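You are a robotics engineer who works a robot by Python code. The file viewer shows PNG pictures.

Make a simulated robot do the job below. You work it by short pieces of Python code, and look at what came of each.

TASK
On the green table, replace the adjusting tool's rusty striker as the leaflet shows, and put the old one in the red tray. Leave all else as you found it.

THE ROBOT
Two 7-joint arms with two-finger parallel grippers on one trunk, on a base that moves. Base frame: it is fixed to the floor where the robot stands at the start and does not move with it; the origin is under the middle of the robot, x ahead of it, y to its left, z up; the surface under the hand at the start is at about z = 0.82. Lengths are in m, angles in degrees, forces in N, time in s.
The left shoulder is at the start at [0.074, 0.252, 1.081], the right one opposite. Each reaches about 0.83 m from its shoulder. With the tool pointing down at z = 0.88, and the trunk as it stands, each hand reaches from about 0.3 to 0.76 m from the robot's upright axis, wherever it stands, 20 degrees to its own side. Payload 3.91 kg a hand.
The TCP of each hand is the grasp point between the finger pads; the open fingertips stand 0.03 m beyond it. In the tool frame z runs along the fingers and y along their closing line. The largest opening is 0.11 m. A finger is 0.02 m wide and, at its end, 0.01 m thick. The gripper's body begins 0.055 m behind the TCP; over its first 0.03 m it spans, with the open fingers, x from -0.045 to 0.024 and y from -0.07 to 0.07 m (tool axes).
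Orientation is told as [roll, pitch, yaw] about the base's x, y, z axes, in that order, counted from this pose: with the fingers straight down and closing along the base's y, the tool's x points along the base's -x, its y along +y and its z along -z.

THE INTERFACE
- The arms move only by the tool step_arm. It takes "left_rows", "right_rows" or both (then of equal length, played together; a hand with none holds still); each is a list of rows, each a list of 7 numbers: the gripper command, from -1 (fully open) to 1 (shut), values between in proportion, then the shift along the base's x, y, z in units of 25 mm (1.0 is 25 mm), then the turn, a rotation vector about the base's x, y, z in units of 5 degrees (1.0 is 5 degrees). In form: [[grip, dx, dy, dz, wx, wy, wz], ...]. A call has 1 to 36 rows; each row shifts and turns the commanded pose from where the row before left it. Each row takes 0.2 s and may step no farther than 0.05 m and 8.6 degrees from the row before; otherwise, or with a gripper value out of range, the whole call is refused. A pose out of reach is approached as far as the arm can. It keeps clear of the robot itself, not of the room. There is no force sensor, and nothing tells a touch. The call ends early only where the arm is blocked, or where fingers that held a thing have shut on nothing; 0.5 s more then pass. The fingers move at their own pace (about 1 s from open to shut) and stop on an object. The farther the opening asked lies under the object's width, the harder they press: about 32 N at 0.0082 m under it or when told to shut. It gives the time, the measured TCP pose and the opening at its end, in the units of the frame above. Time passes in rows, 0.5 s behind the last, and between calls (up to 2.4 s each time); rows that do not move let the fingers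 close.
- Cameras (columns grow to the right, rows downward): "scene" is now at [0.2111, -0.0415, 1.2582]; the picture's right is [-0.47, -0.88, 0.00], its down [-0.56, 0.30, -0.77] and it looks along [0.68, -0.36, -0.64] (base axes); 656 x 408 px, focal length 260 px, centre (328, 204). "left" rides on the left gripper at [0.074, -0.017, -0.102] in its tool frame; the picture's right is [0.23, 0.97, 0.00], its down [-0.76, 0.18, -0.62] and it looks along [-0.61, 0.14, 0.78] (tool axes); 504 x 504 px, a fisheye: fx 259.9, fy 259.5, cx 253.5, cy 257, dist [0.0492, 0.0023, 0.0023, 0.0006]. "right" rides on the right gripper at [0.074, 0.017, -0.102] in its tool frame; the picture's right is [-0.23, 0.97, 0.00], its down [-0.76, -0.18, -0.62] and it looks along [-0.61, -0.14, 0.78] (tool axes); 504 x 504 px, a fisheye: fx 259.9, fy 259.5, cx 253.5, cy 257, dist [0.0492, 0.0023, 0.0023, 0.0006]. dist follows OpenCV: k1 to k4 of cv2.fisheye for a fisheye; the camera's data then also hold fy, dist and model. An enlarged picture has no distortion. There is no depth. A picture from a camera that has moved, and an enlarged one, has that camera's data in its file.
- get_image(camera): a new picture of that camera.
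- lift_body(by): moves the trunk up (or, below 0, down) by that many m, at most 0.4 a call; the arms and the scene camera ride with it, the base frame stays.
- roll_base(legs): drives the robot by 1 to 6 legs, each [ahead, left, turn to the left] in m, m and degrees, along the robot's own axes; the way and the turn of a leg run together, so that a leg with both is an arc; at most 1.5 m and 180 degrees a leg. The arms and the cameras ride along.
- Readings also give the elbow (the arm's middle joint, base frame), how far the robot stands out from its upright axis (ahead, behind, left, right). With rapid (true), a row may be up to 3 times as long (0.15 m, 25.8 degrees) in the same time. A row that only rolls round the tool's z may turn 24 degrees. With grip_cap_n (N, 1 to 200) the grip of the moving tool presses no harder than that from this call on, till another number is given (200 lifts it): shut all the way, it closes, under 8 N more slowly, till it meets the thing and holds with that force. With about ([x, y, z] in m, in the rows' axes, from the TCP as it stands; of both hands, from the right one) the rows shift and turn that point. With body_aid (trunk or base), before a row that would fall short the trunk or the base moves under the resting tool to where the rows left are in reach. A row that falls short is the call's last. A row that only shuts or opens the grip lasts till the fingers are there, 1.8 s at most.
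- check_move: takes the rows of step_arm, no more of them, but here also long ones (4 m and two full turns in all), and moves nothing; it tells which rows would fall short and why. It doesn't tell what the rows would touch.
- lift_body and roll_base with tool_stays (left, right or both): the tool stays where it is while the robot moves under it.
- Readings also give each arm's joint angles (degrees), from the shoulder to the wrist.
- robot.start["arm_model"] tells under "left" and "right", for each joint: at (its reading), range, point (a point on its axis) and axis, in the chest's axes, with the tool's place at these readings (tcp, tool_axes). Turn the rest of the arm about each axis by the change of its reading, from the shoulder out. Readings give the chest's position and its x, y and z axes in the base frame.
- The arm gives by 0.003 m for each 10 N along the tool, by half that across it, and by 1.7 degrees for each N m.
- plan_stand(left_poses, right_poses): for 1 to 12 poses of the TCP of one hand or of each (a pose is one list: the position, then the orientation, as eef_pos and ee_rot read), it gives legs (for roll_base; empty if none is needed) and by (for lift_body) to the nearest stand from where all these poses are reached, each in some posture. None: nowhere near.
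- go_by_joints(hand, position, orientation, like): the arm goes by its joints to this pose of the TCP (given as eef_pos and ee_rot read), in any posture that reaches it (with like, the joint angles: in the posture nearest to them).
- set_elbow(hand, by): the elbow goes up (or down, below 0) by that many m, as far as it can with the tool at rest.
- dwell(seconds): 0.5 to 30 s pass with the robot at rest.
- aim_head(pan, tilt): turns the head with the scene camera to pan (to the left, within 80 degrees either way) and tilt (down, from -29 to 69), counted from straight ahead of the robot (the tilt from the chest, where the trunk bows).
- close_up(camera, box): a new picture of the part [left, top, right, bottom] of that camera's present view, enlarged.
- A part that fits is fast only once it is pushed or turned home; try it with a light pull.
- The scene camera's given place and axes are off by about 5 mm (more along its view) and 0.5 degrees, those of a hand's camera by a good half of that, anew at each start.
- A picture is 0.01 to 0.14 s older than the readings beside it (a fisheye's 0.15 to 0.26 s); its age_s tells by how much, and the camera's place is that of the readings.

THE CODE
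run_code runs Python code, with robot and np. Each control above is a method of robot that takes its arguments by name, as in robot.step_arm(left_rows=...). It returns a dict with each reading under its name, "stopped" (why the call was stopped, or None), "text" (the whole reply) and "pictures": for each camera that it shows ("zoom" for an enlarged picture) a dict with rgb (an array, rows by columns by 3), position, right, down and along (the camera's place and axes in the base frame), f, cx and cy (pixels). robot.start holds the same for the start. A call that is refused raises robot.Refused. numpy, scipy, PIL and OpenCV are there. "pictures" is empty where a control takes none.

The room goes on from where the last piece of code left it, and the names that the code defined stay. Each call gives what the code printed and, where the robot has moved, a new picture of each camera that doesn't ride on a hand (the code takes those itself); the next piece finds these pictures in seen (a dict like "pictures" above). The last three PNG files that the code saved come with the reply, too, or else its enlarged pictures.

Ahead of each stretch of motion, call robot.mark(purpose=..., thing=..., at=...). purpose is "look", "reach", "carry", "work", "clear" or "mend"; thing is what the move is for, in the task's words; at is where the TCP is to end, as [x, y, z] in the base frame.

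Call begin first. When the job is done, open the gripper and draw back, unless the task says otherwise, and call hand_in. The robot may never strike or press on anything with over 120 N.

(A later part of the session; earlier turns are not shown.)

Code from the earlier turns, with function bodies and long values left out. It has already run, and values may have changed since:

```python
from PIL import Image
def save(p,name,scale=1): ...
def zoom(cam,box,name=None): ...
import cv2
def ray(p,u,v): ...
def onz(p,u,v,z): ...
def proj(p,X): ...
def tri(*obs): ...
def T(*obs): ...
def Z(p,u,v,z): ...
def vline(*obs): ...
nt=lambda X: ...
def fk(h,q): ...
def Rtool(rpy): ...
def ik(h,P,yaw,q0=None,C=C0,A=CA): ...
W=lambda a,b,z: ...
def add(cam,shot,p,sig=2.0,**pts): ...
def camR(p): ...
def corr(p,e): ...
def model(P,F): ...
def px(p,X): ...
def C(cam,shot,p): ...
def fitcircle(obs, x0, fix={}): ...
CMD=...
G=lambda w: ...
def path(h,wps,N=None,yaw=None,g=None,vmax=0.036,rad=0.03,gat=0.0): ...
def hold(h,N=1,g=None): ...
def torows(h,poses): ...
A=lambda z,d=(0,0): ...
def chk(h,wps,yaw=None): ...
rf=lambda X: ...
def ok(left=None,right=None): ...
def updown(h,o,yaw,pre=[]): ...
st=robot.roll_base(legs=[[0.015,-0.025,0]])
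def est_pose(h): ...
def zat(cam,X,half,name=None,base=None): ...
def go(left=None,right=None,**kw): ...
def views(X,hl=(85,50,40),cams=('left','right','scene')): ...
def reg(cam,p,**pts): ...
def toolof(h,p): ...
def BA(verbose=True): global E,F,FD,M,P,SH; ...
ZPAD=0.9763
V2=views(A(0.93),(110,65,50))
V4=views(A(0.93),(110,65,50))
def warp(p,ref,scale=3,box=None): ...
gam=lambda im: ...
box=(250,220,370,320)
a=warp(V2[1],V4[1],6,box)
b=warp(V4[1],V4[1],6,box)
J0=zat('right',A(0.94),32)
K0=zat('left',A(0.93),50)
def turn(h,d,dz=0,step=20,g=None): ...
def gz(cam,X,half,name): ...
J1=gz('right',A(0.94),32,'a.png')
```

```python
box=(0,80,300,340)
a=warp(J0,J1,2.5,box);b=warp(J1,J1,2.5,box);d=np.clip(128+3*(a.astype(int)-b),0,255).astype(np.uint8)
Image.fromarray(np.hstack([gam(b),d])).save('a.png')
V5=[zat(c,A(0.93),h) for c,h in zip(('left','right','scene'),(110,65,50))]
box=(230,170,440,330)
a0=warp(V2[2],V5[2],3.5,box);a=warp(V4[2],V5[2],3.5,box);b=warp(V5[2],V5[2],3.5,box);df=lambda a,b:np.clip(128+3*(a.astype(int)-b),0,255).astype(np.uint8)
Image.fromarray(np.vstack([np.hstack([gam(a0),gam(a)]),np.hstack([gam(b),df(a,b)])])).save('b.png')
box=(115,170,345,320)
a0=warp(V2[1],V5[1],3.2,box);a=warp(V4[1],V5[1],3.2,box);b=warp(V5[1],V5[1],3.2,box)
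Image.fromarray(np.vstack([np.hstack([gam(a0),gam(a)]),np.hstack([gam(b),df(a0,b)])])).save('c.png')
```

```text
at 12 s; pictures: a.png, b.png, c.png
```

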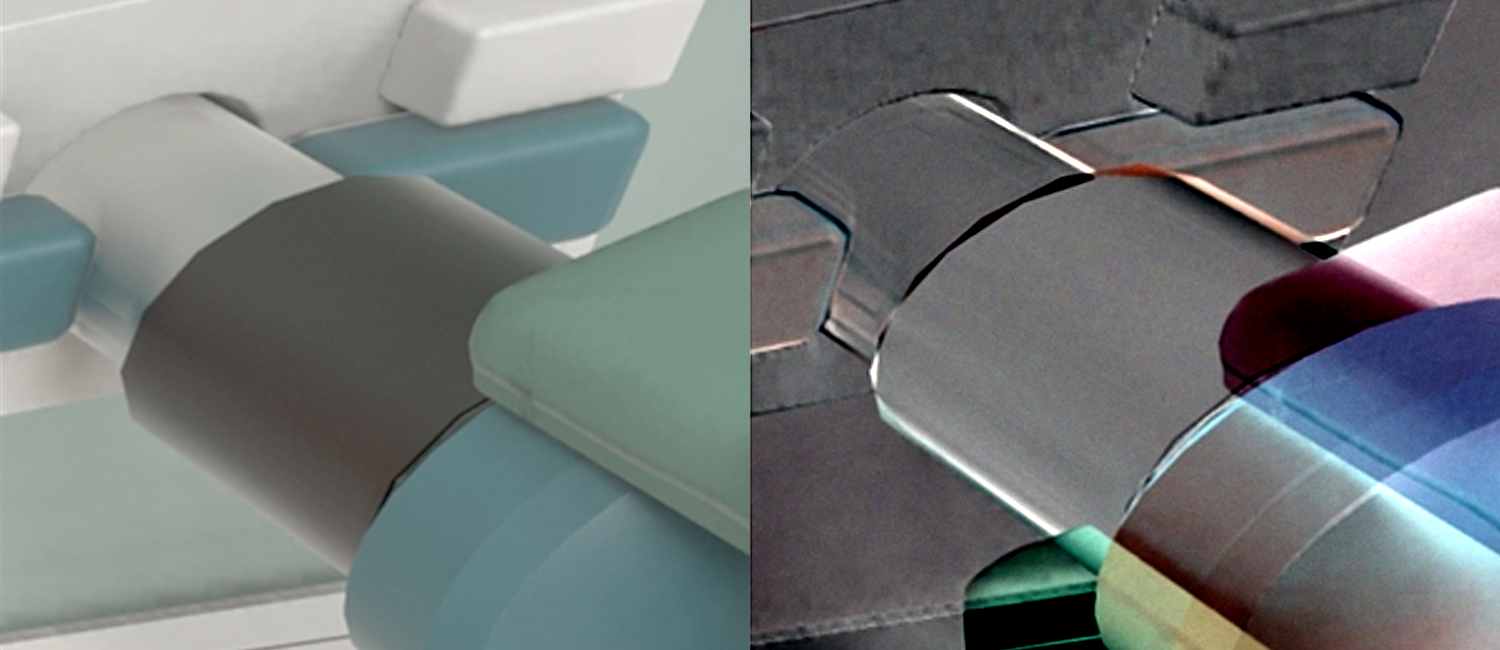

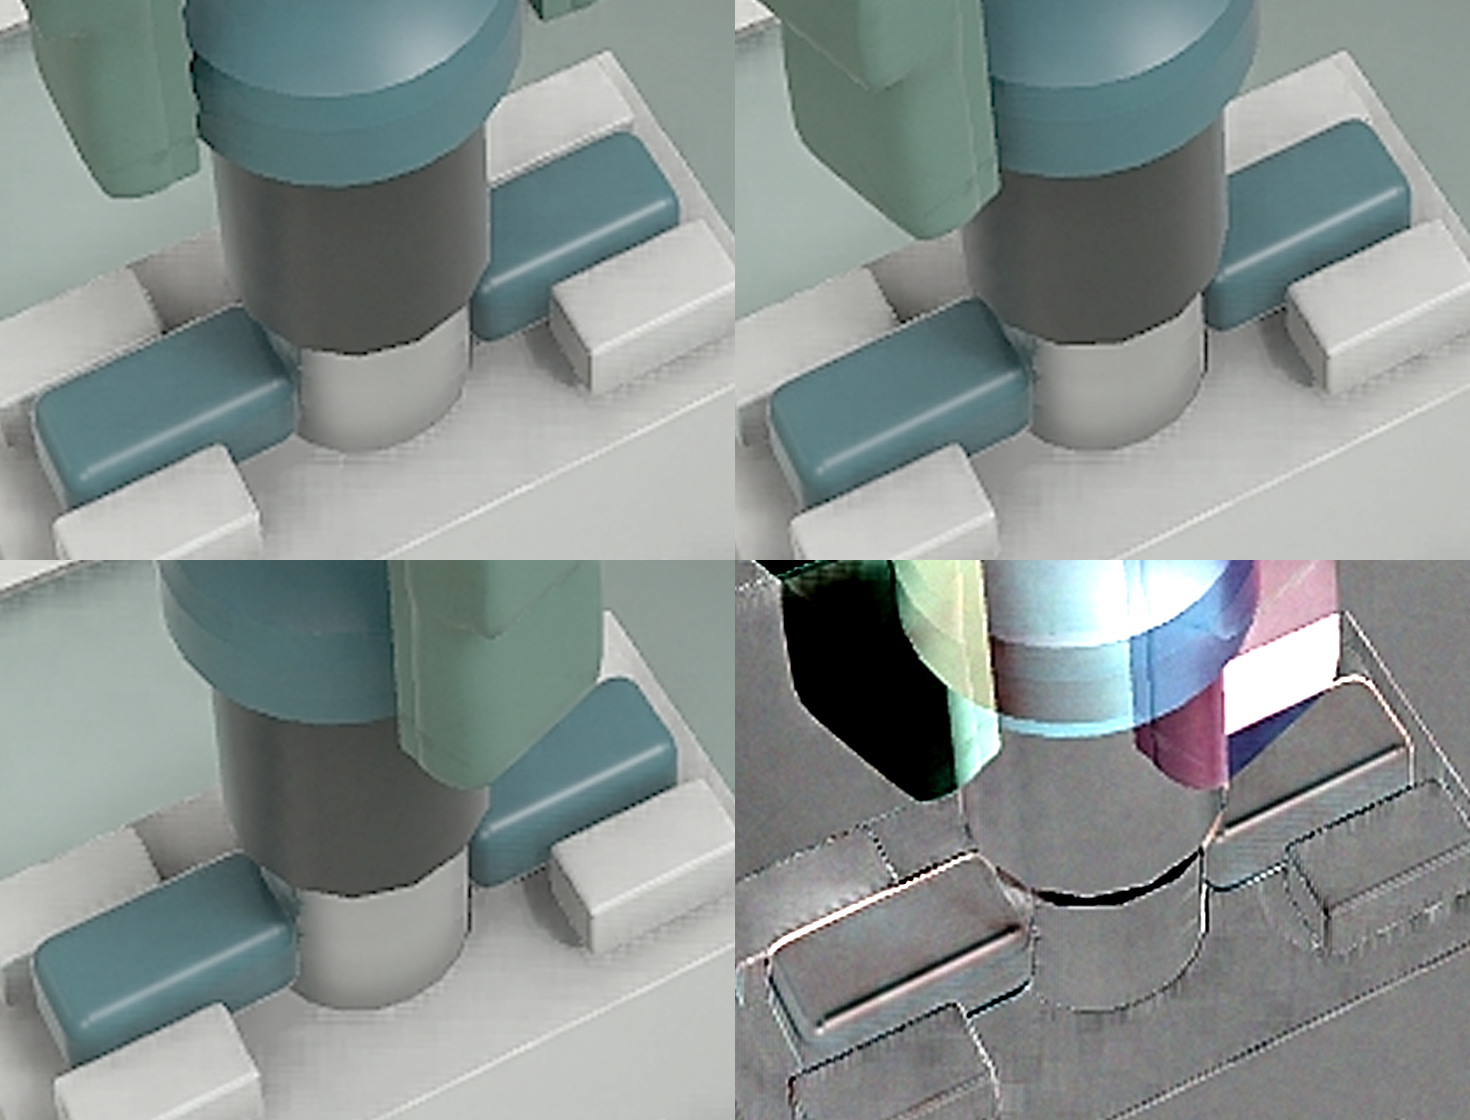

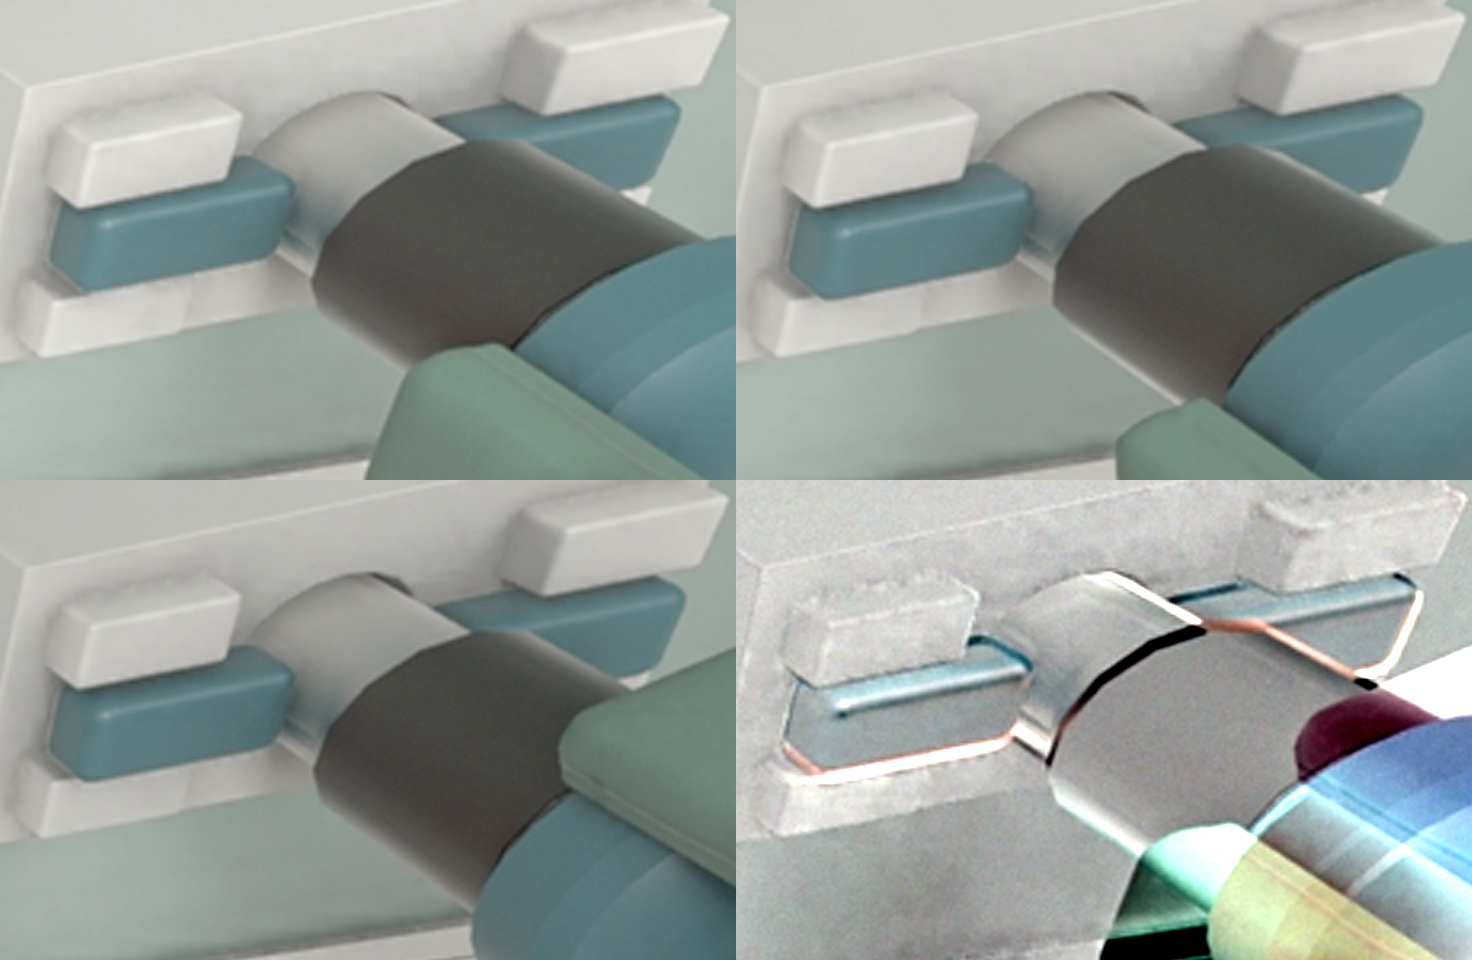

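```python
robot.mark(purpose='work',thing='black cap of the adjusting tool',at=A(ZPAD+0.001).tolist())
go(left=turn('left',141,0.0))
J2=gz('right',A(0.94),32,'a.png');K2=gz('left',A(0.93),50,'b.png');S2_=gz('scene',A(0.92),35,'c.png')
```

```text
t 14.4 rows 9 stopped None chest [0.2885, -0.0205, 1.0902]
  left cmd [ 0.6017 -0.2814  0.9774] meas-cmd mm [-1.9  0.5 -1.4] [-0.2, 0.0, -130.6] w 0.0369 [144.7, -9.2, -102.4, 77.3, -63.1, 80.5, 152.5]
  right cmd [ 0.4424 -0.4528  1.0276] meas-cmd mm [0.5 0.3 0.6] [-0.1, 0.0, -21.5] w 0.1103 [24.4, 117.8, 21.8, 129.1, 120.0, -82.9, 44.2]
at 14 s; pictures: scene, a.png, b.png, c.png
```

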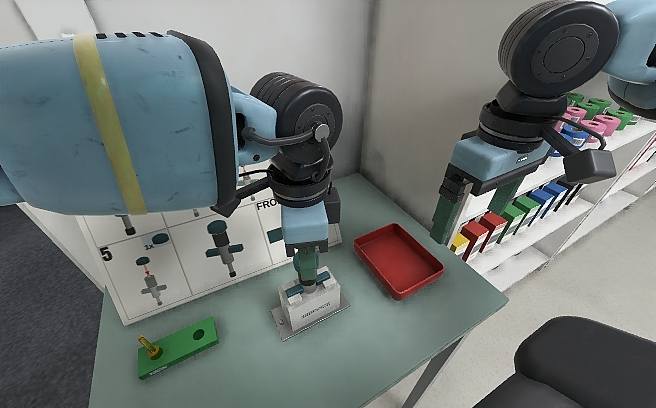

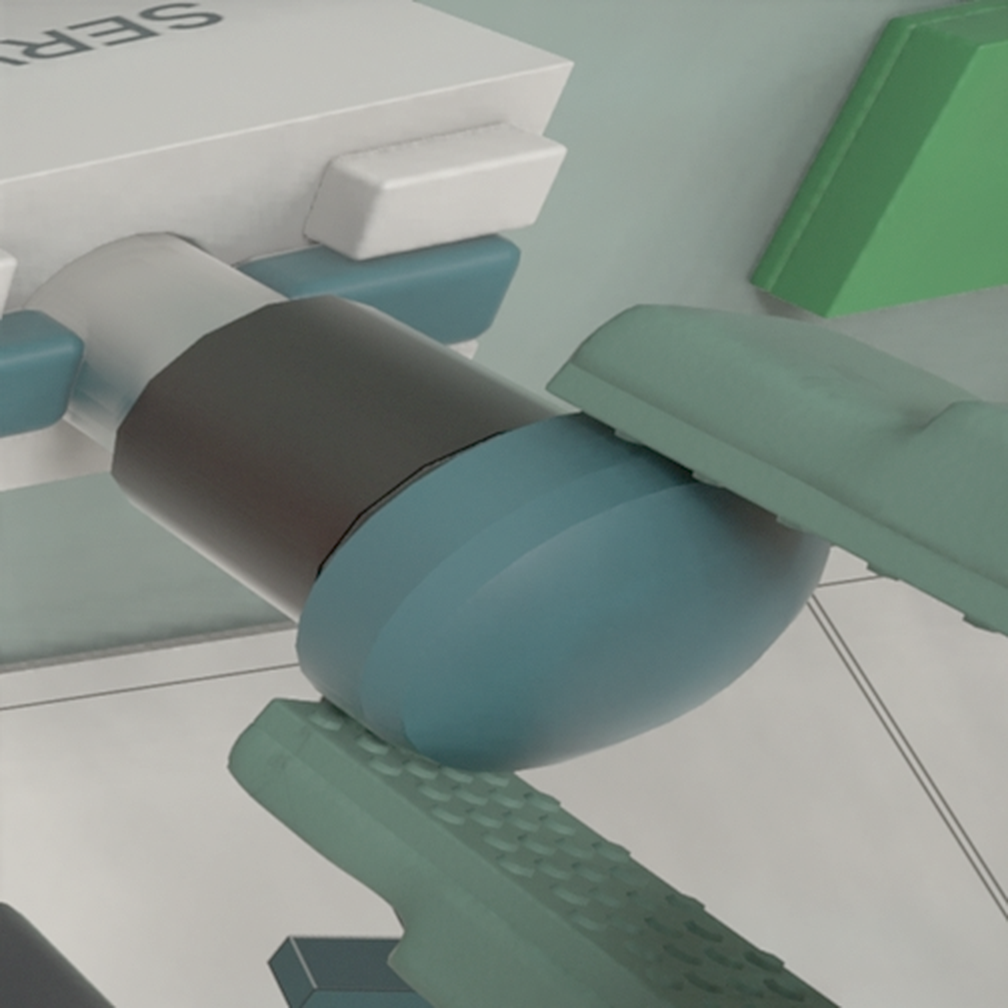

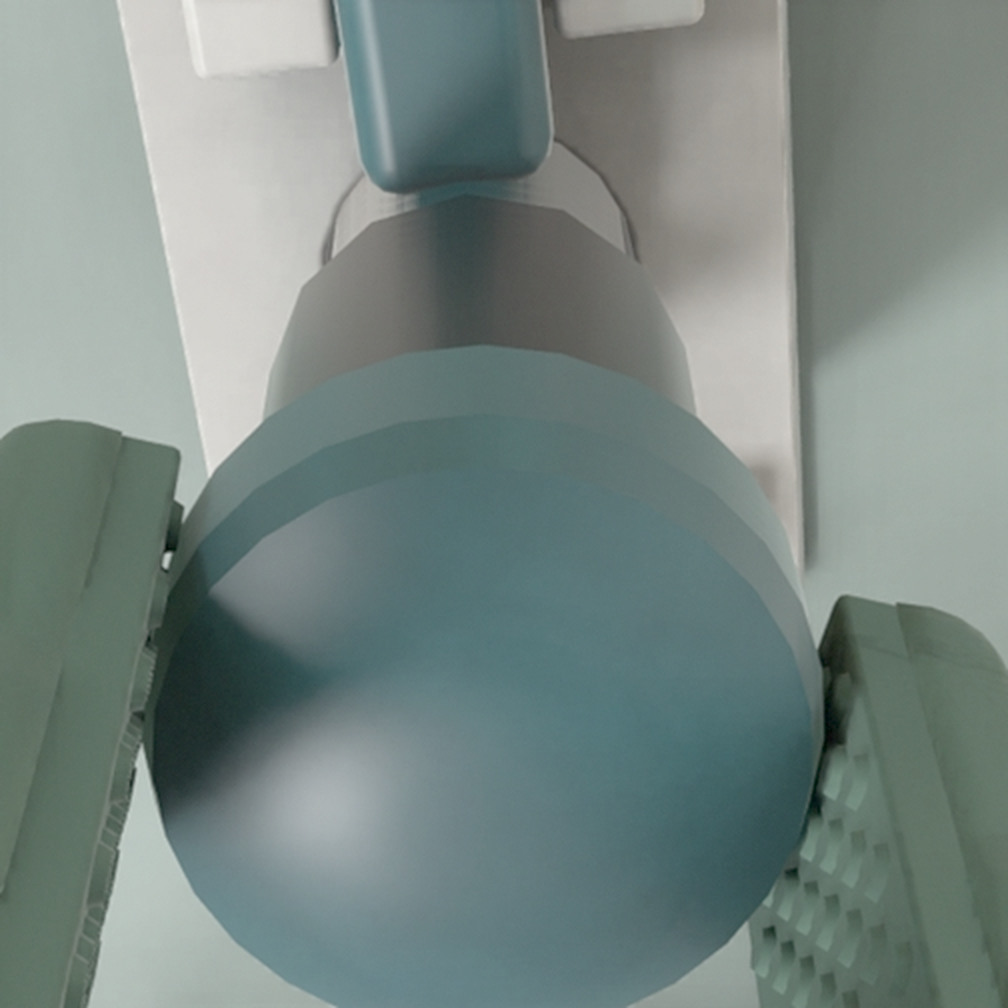

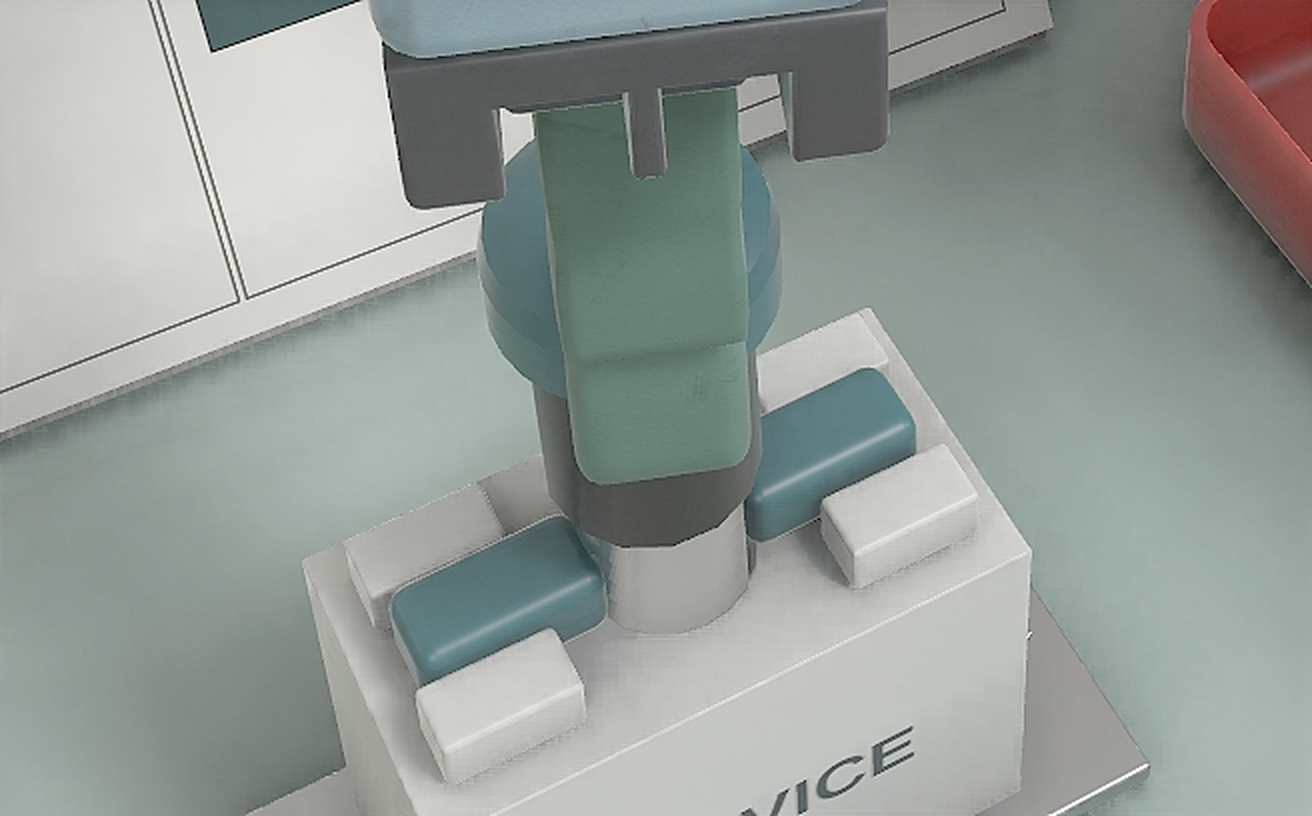

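```python
V6=[zat(c,A(0.93),h) for c,h in zip(('left','right','scene'),(110,65,50))]
robot.mark(purpose='work',thing='black cap of the adjusting tool',at=A(ZPAD+0.004).tolist())
go(left=path('left',[A(ZPAD+0.004)],N=2))
J3=gz('right',A(0.94),32,'a.png');S3_=gz('scene',A(0.92),35,'c.png')
box=(0,80,300,340)
a=warp(J2,J3,2.5,box);b=warp(J3,J3,2.5,box)
Image.fromarray(np.hstack([gam(b),df(a,b)])).save('b.png')
```

```text
t 15.0 rows 2 stopped None chest [0.2883, -0.0205, 1.0902]
  left cmd [ 0.6017 -0.2814  0.9803] meas-cmd mm [-0.5  1.1 -2. ] [-0.2, 0.1, -130.7] w 0.0369 [144.9, -9.3, -102.3, 77.1, -62.9, 80.8, 152.3]
  right cmd [ 0.4424 -0.4528  1.0276] meas-cmd mm [0.2 0.3 0.7] [-0.1, 0.0, -21.5] w 0.1103 [24.4, 117.8, 21.8, 129.1, 120.1, -83.0, 44.2]
at 15 s; pictures: scene, a.png, c.png, b.png
```

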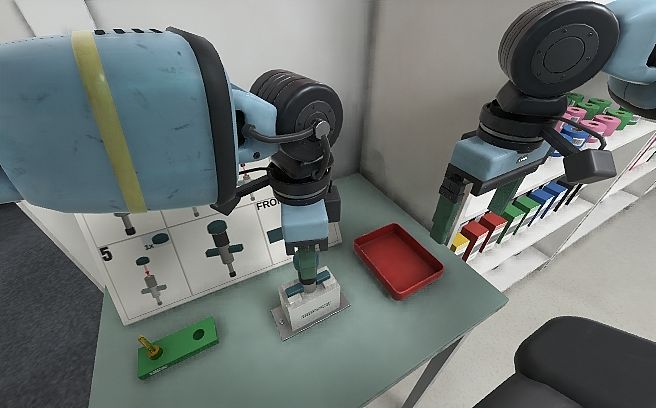

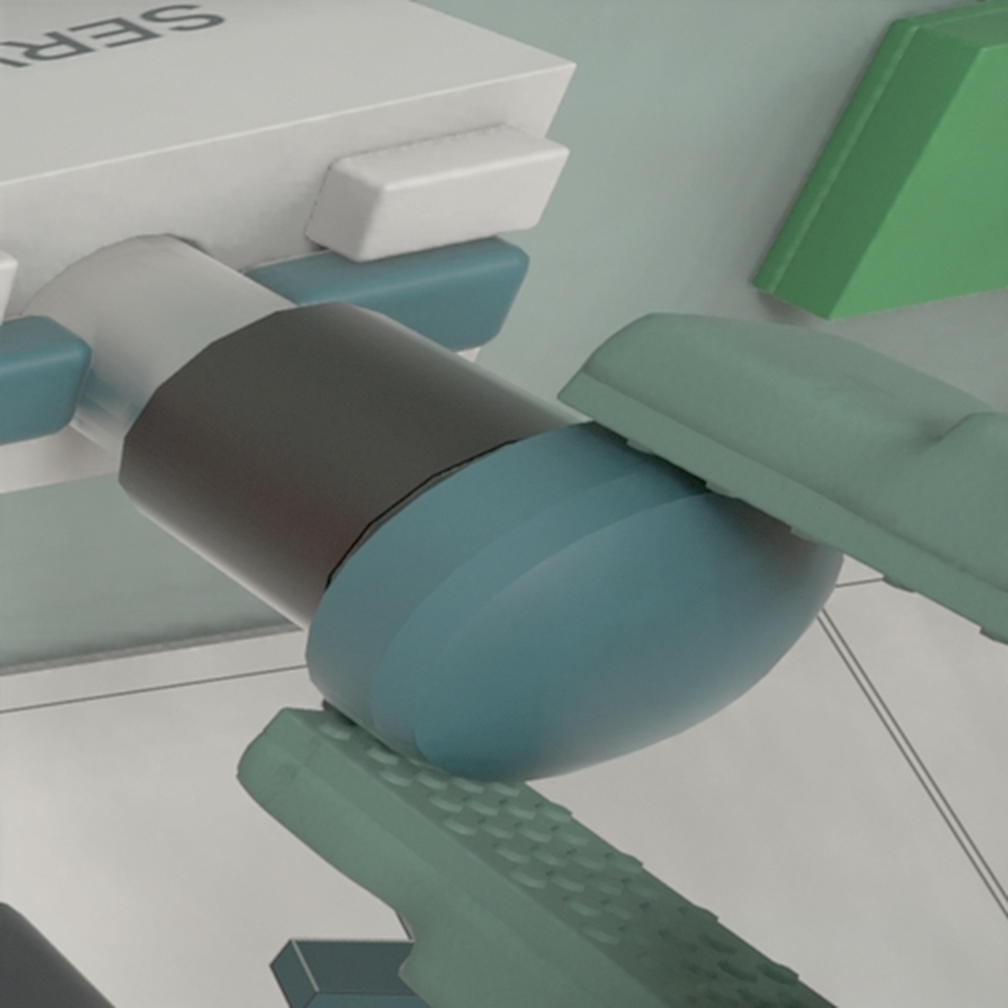

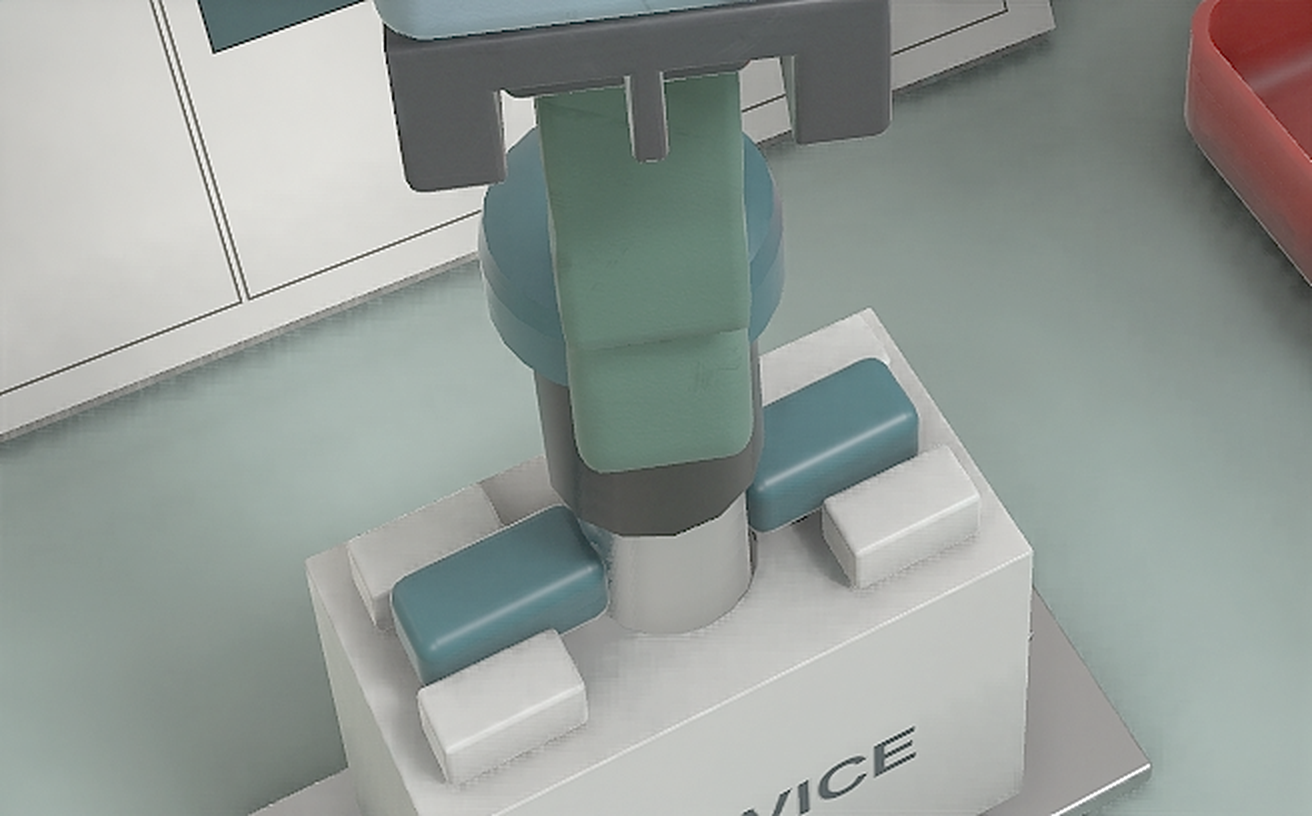

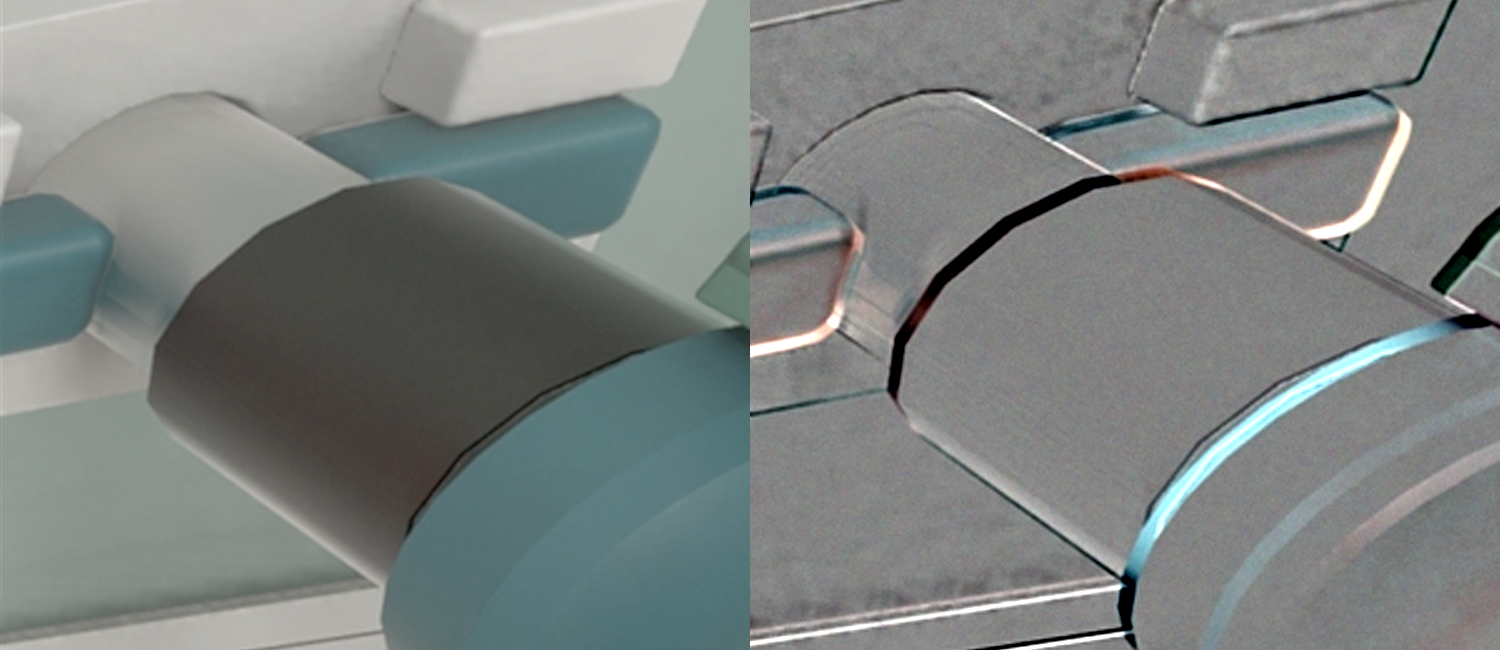

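```python
robot.mark(purpose='work',thing='black cap of the adjusting tool',at=A(0.975).tolist())
a=[(A(0.977),CMD['left']['yaw'],1.0)];a+=hold(a[-1],1,G(0.052));a+=turn(a[-1],-318,-0.0015,step=23)
go(left=a)
V7=views(A(0.93),(110,65,50))
def ep(h):
    p=robot.get_image(camera=h)['pictures'][h]
    e=np.array([np.array(st[h+'_eef_pos']),toolof(h,p)[0]]);print(h,'est-cmd mm',np.round((e-CMD[h]['p'])*1000,1).tolist());return e.mean(0)
ep('left')
```

```text
t 19.1 rows 17 stopped None chest [0.2884, -0.0205, 1.0894]
  left cmd [ 0.6017 -0.2814  0.9755] meas-cmd mm [-0.1  0.9 -1.7] [-0.2, 0.0, -88.5] w 0.0518 [127.8, -8.3, -82.7, 77.4, -84.6, 97.5, -160.6]
  right cmd [ 0.4424 -0.4528  1.0276] meas-cmd mm [0.2 0.4 0.7] [-0.1, 0.0, -21.5] w 0.1103 [24.6, 117.8, 21.9, 129.0, 120.2, -83.1, 44.2]
left est-cmd mm [[-0.1, 0.9, -1.7], [0.4, 0.6, -1.7]]
at 19 s; pictures: scene, a.png, b.png, c.png
```

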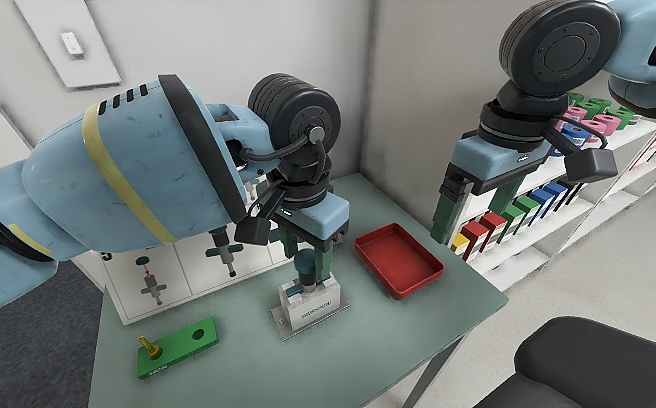

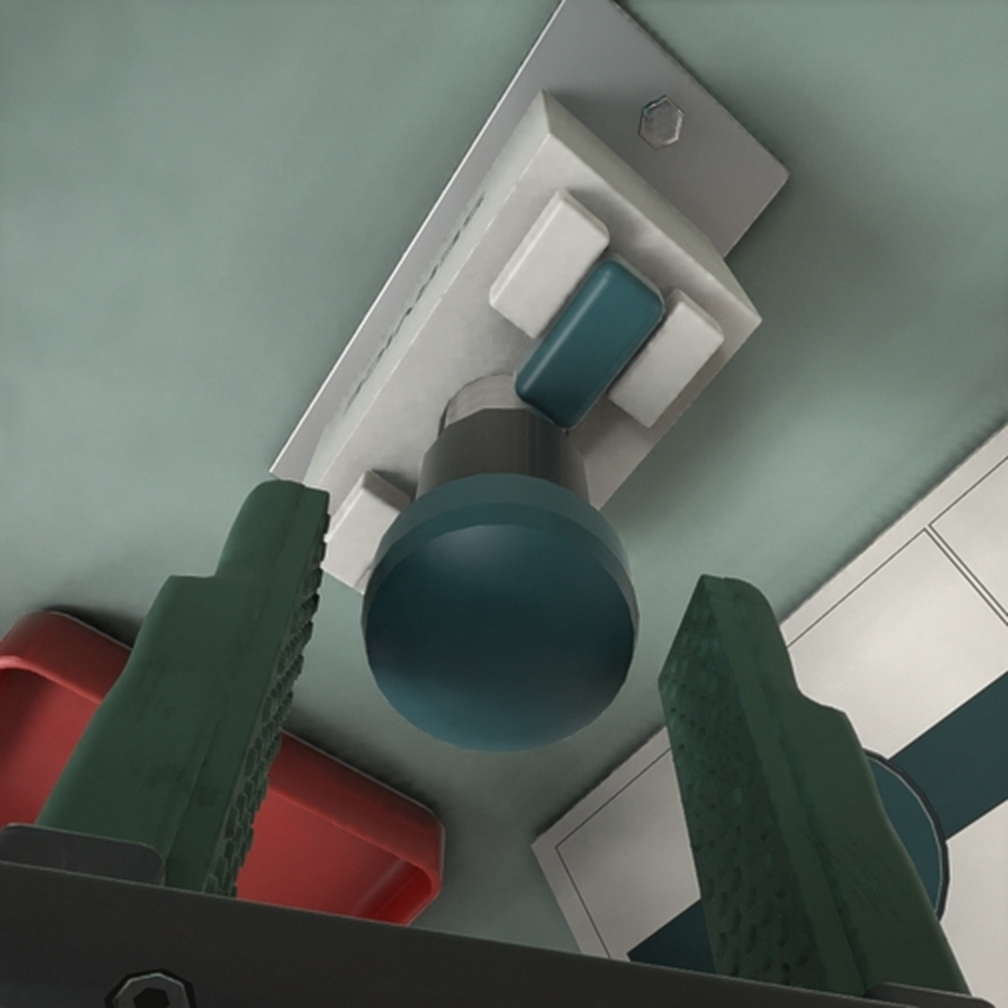

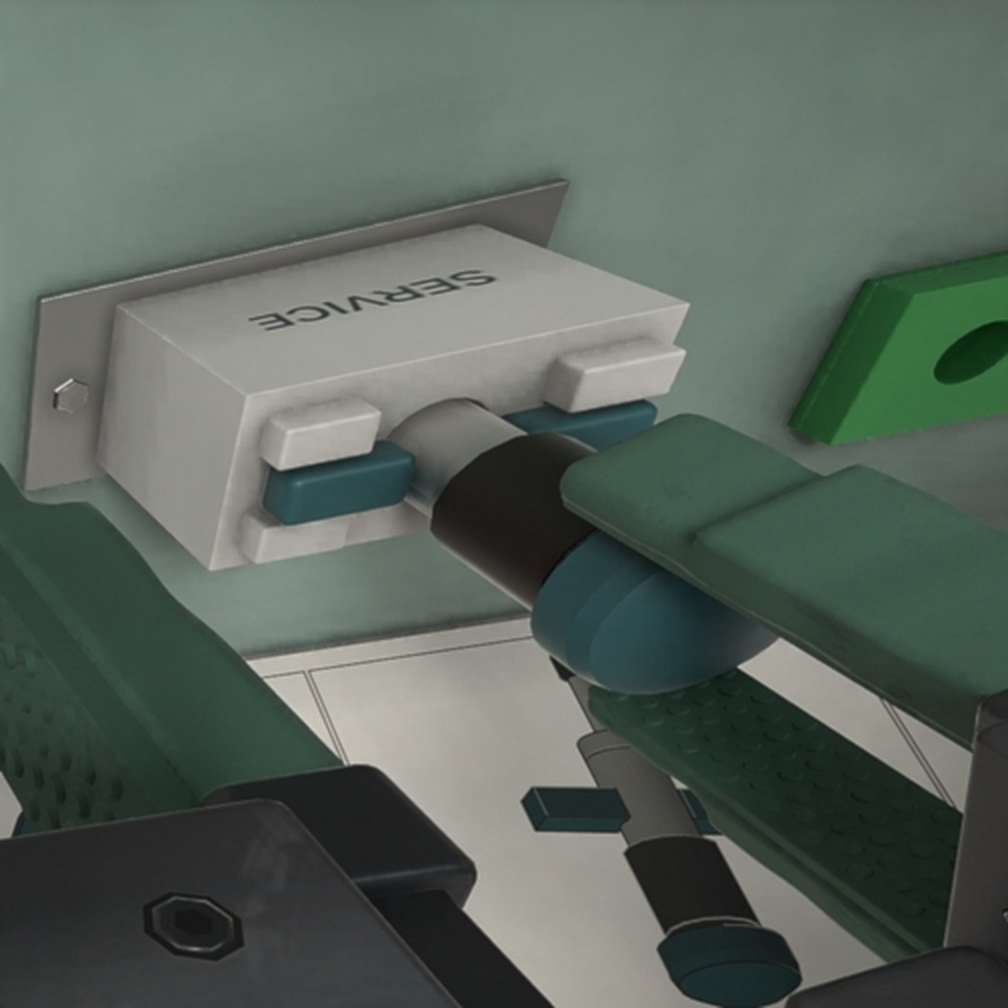

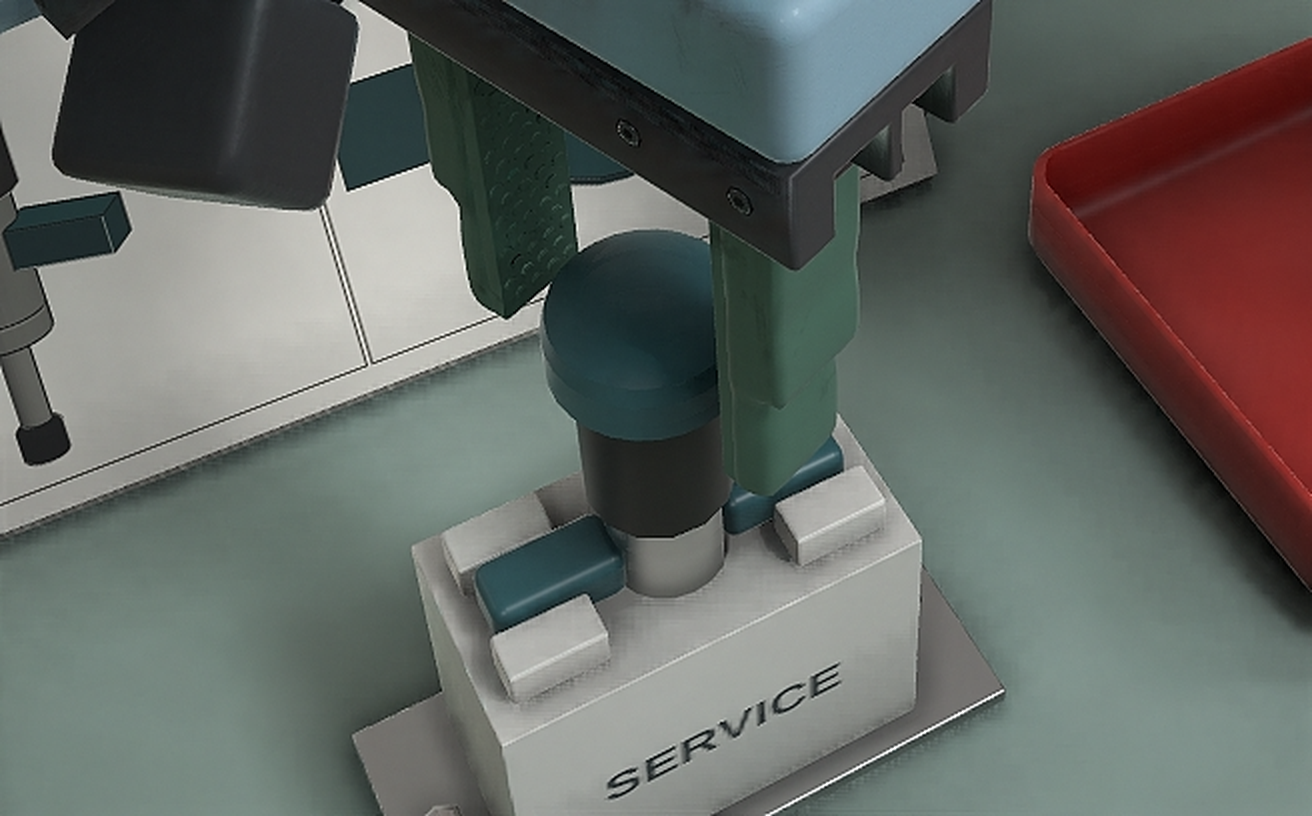

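```python
add('left',4,V7[0],pBL=(789,174),pFR=(270,470),bFL=(542,89),tFL=(550,132),tBL=(762,319),lBR=(531,843),iBR=(555,848))
robot.mark(purpose='work',thing='black cap of the adjusting tool',at=A(0.9795).tolist())
a=hold('left',1,1.0);a+=turn(a[-1],148,0.0042,step=22)
go(left=a);ep('left')
J4=gz('right',A(0.94),32,'a.png');K4=gz('left',A(0.93),50,'b.png');S4_=gz('scene',A(0.92),35,'c.png')
```

```text
t 21.5 rows 9 stopped None chest [0.2879, -0.0205, 1.0885]
  left cmd [ 0.6017 -0.2814  0.9797] meas-cmd mm [-1.9  0.2 -1.1] [0.1, 0.0, 59.6] w 0.0368 [133.5, -8.1, -88.4, 77.3, -78.0, 92.5, -13.0]
  right cmd [ 0.4424 -0.4528  1.0276] meas-cmd mm [0.2 0.3 0.7] [-0.1, 0.0, -21.5] w 0.1103 [24.8, 117.8, 21.9, 129.0, 120.3, -83.2, 44.1]
left est-cmd mm [[-1.9, 0.2, -1.1], [-1.0, 1.4, -1.1]]
at 21 s; pictures: scene, a.png, b.png, c.png
```

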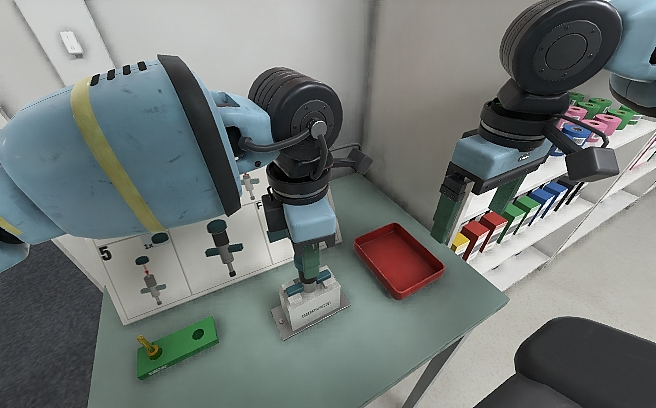

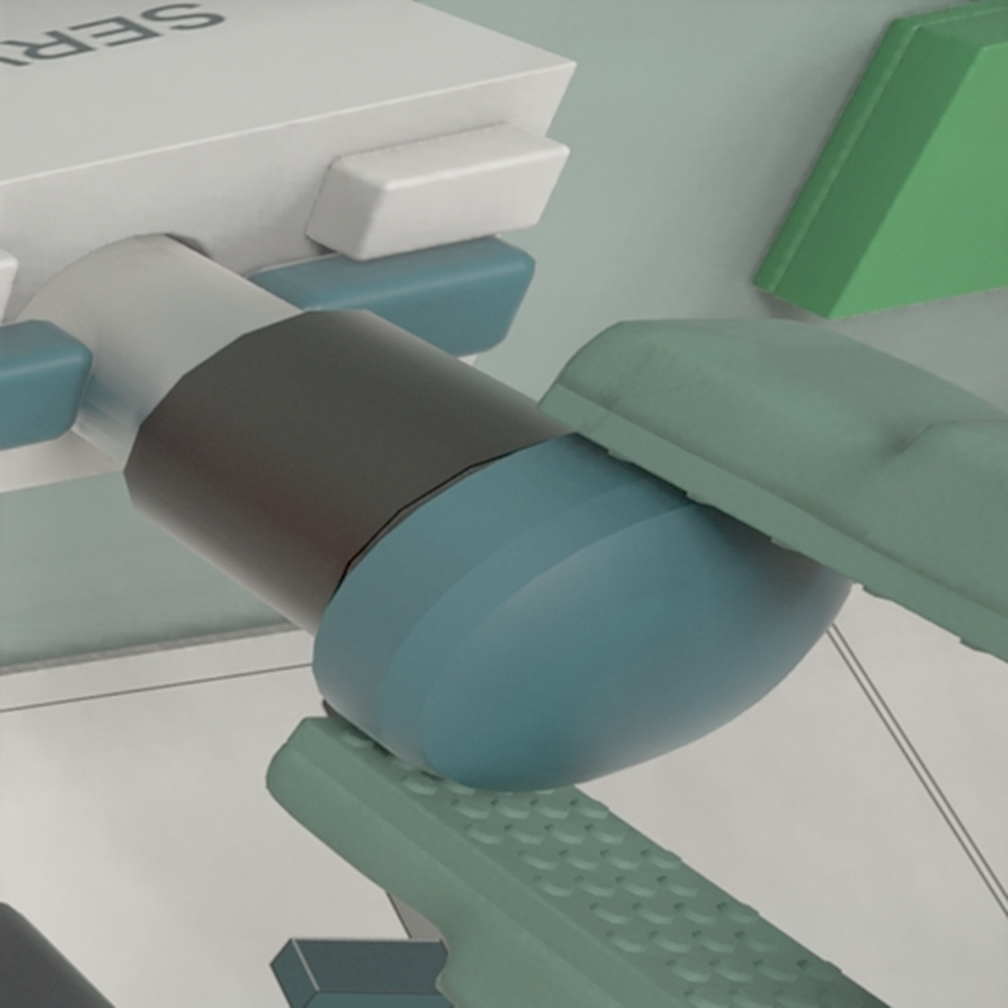

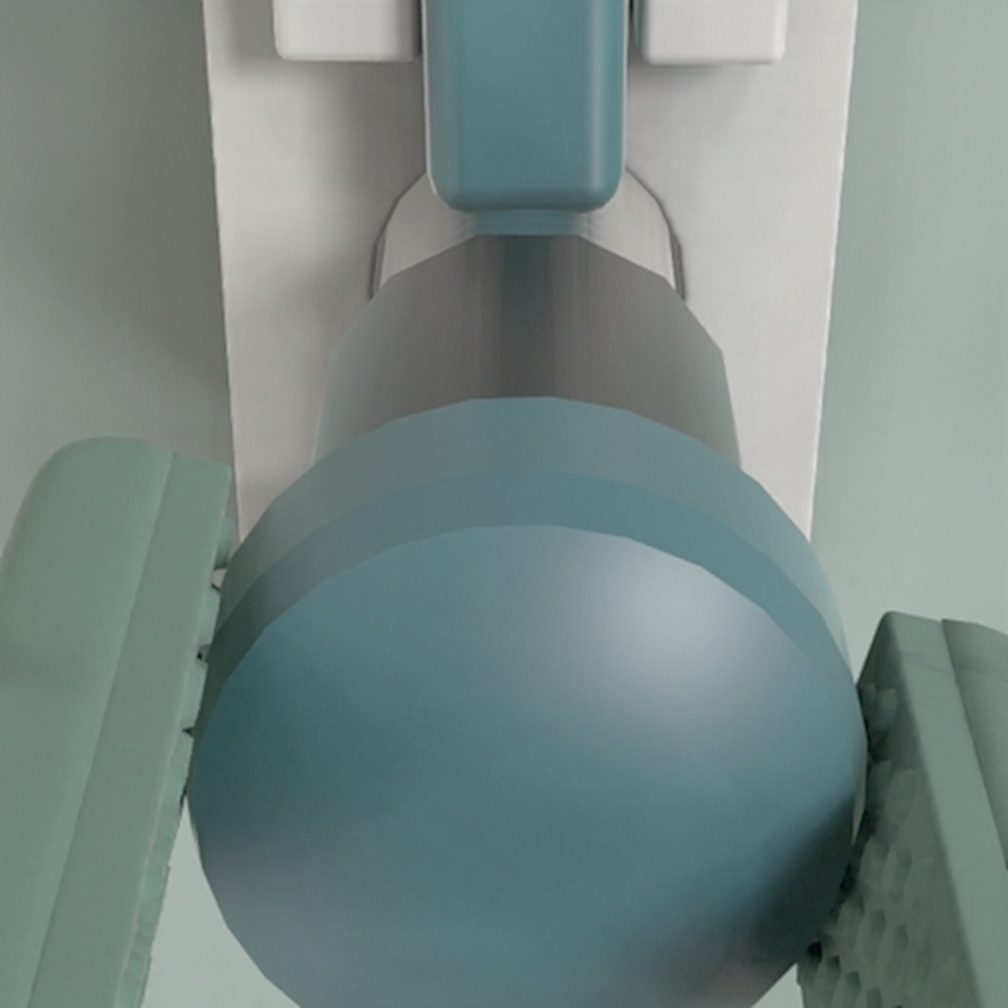

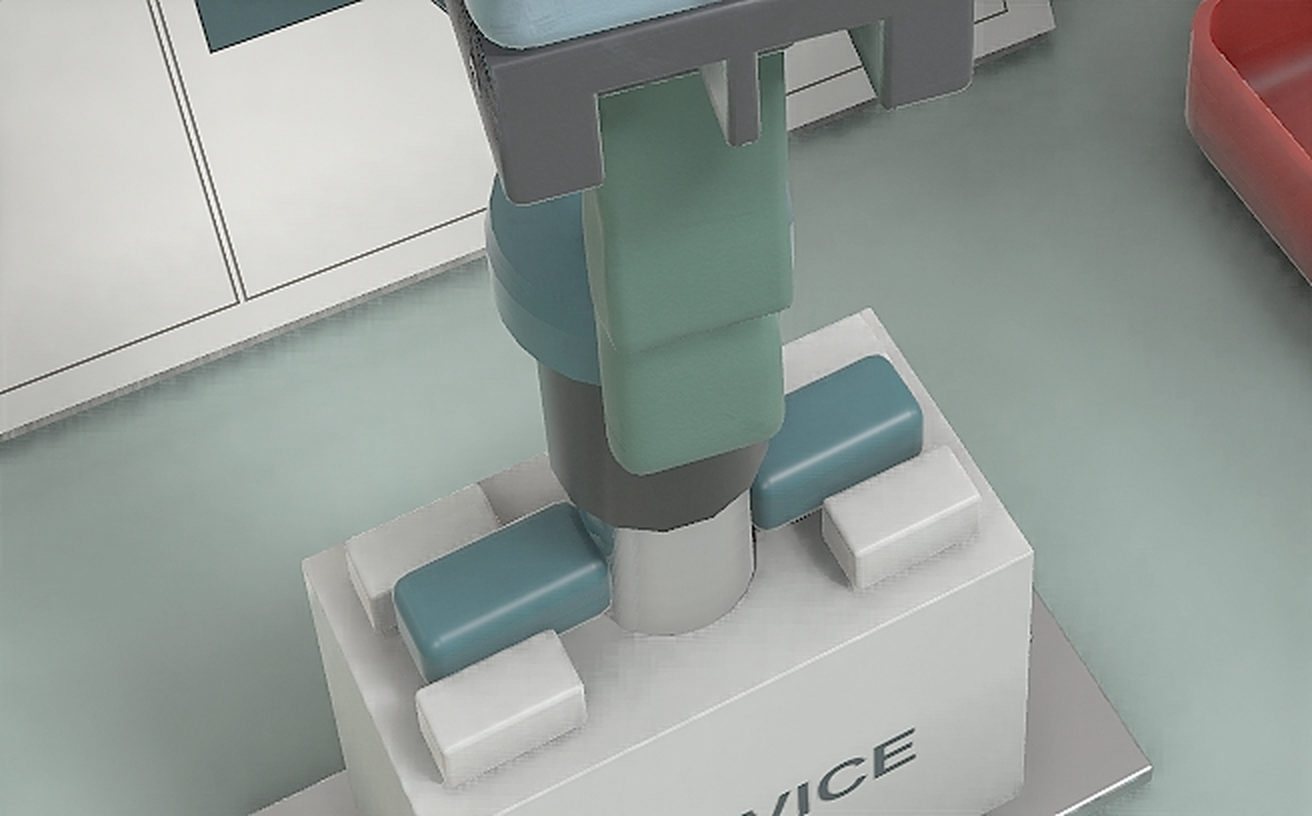

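```python
robot.mark(purpose='work',thing='black cap of the adjusting tool',at=A(0.9812).tolist())
go(left=turn('left',177,0.0015,step=23));ep('left')
J5=gz('right',A(0.94),32,'a.png');K5=gz('left',A(0.93),50,'b.png');S5_=gz('scene',A(0.92),35,'c.png')
```

```text
t 23.7 rows 9 stopped None chest [0.2888, -0.0204, 1.0911]
  left cmd [ 0.6017 -0.2814  0.9812] meas-cmd mm [-0.7 -0.5 -1.4] [-0.2, 0.1, -123.3] w 0.0368 [145.2, -9.4, -102.4, 76.9, -62.7, 80.8, 159.7]
  right cmd [ 0.4424 -0.4528  1.0276] meas-cmd mm [0.3 0.3 0.7] [-0.1, 0.0, -21.5] w 0.1103 [24.5, 117.8, 21.8, 129.1, 120.1, -83.0, 44.2]
left est-cmd mm [[-0.7, -0.5, -1.4], [-1.7, -2.0, -1.0]]
at 24 s; pictures: scene, a.png, b.png, c.png
```

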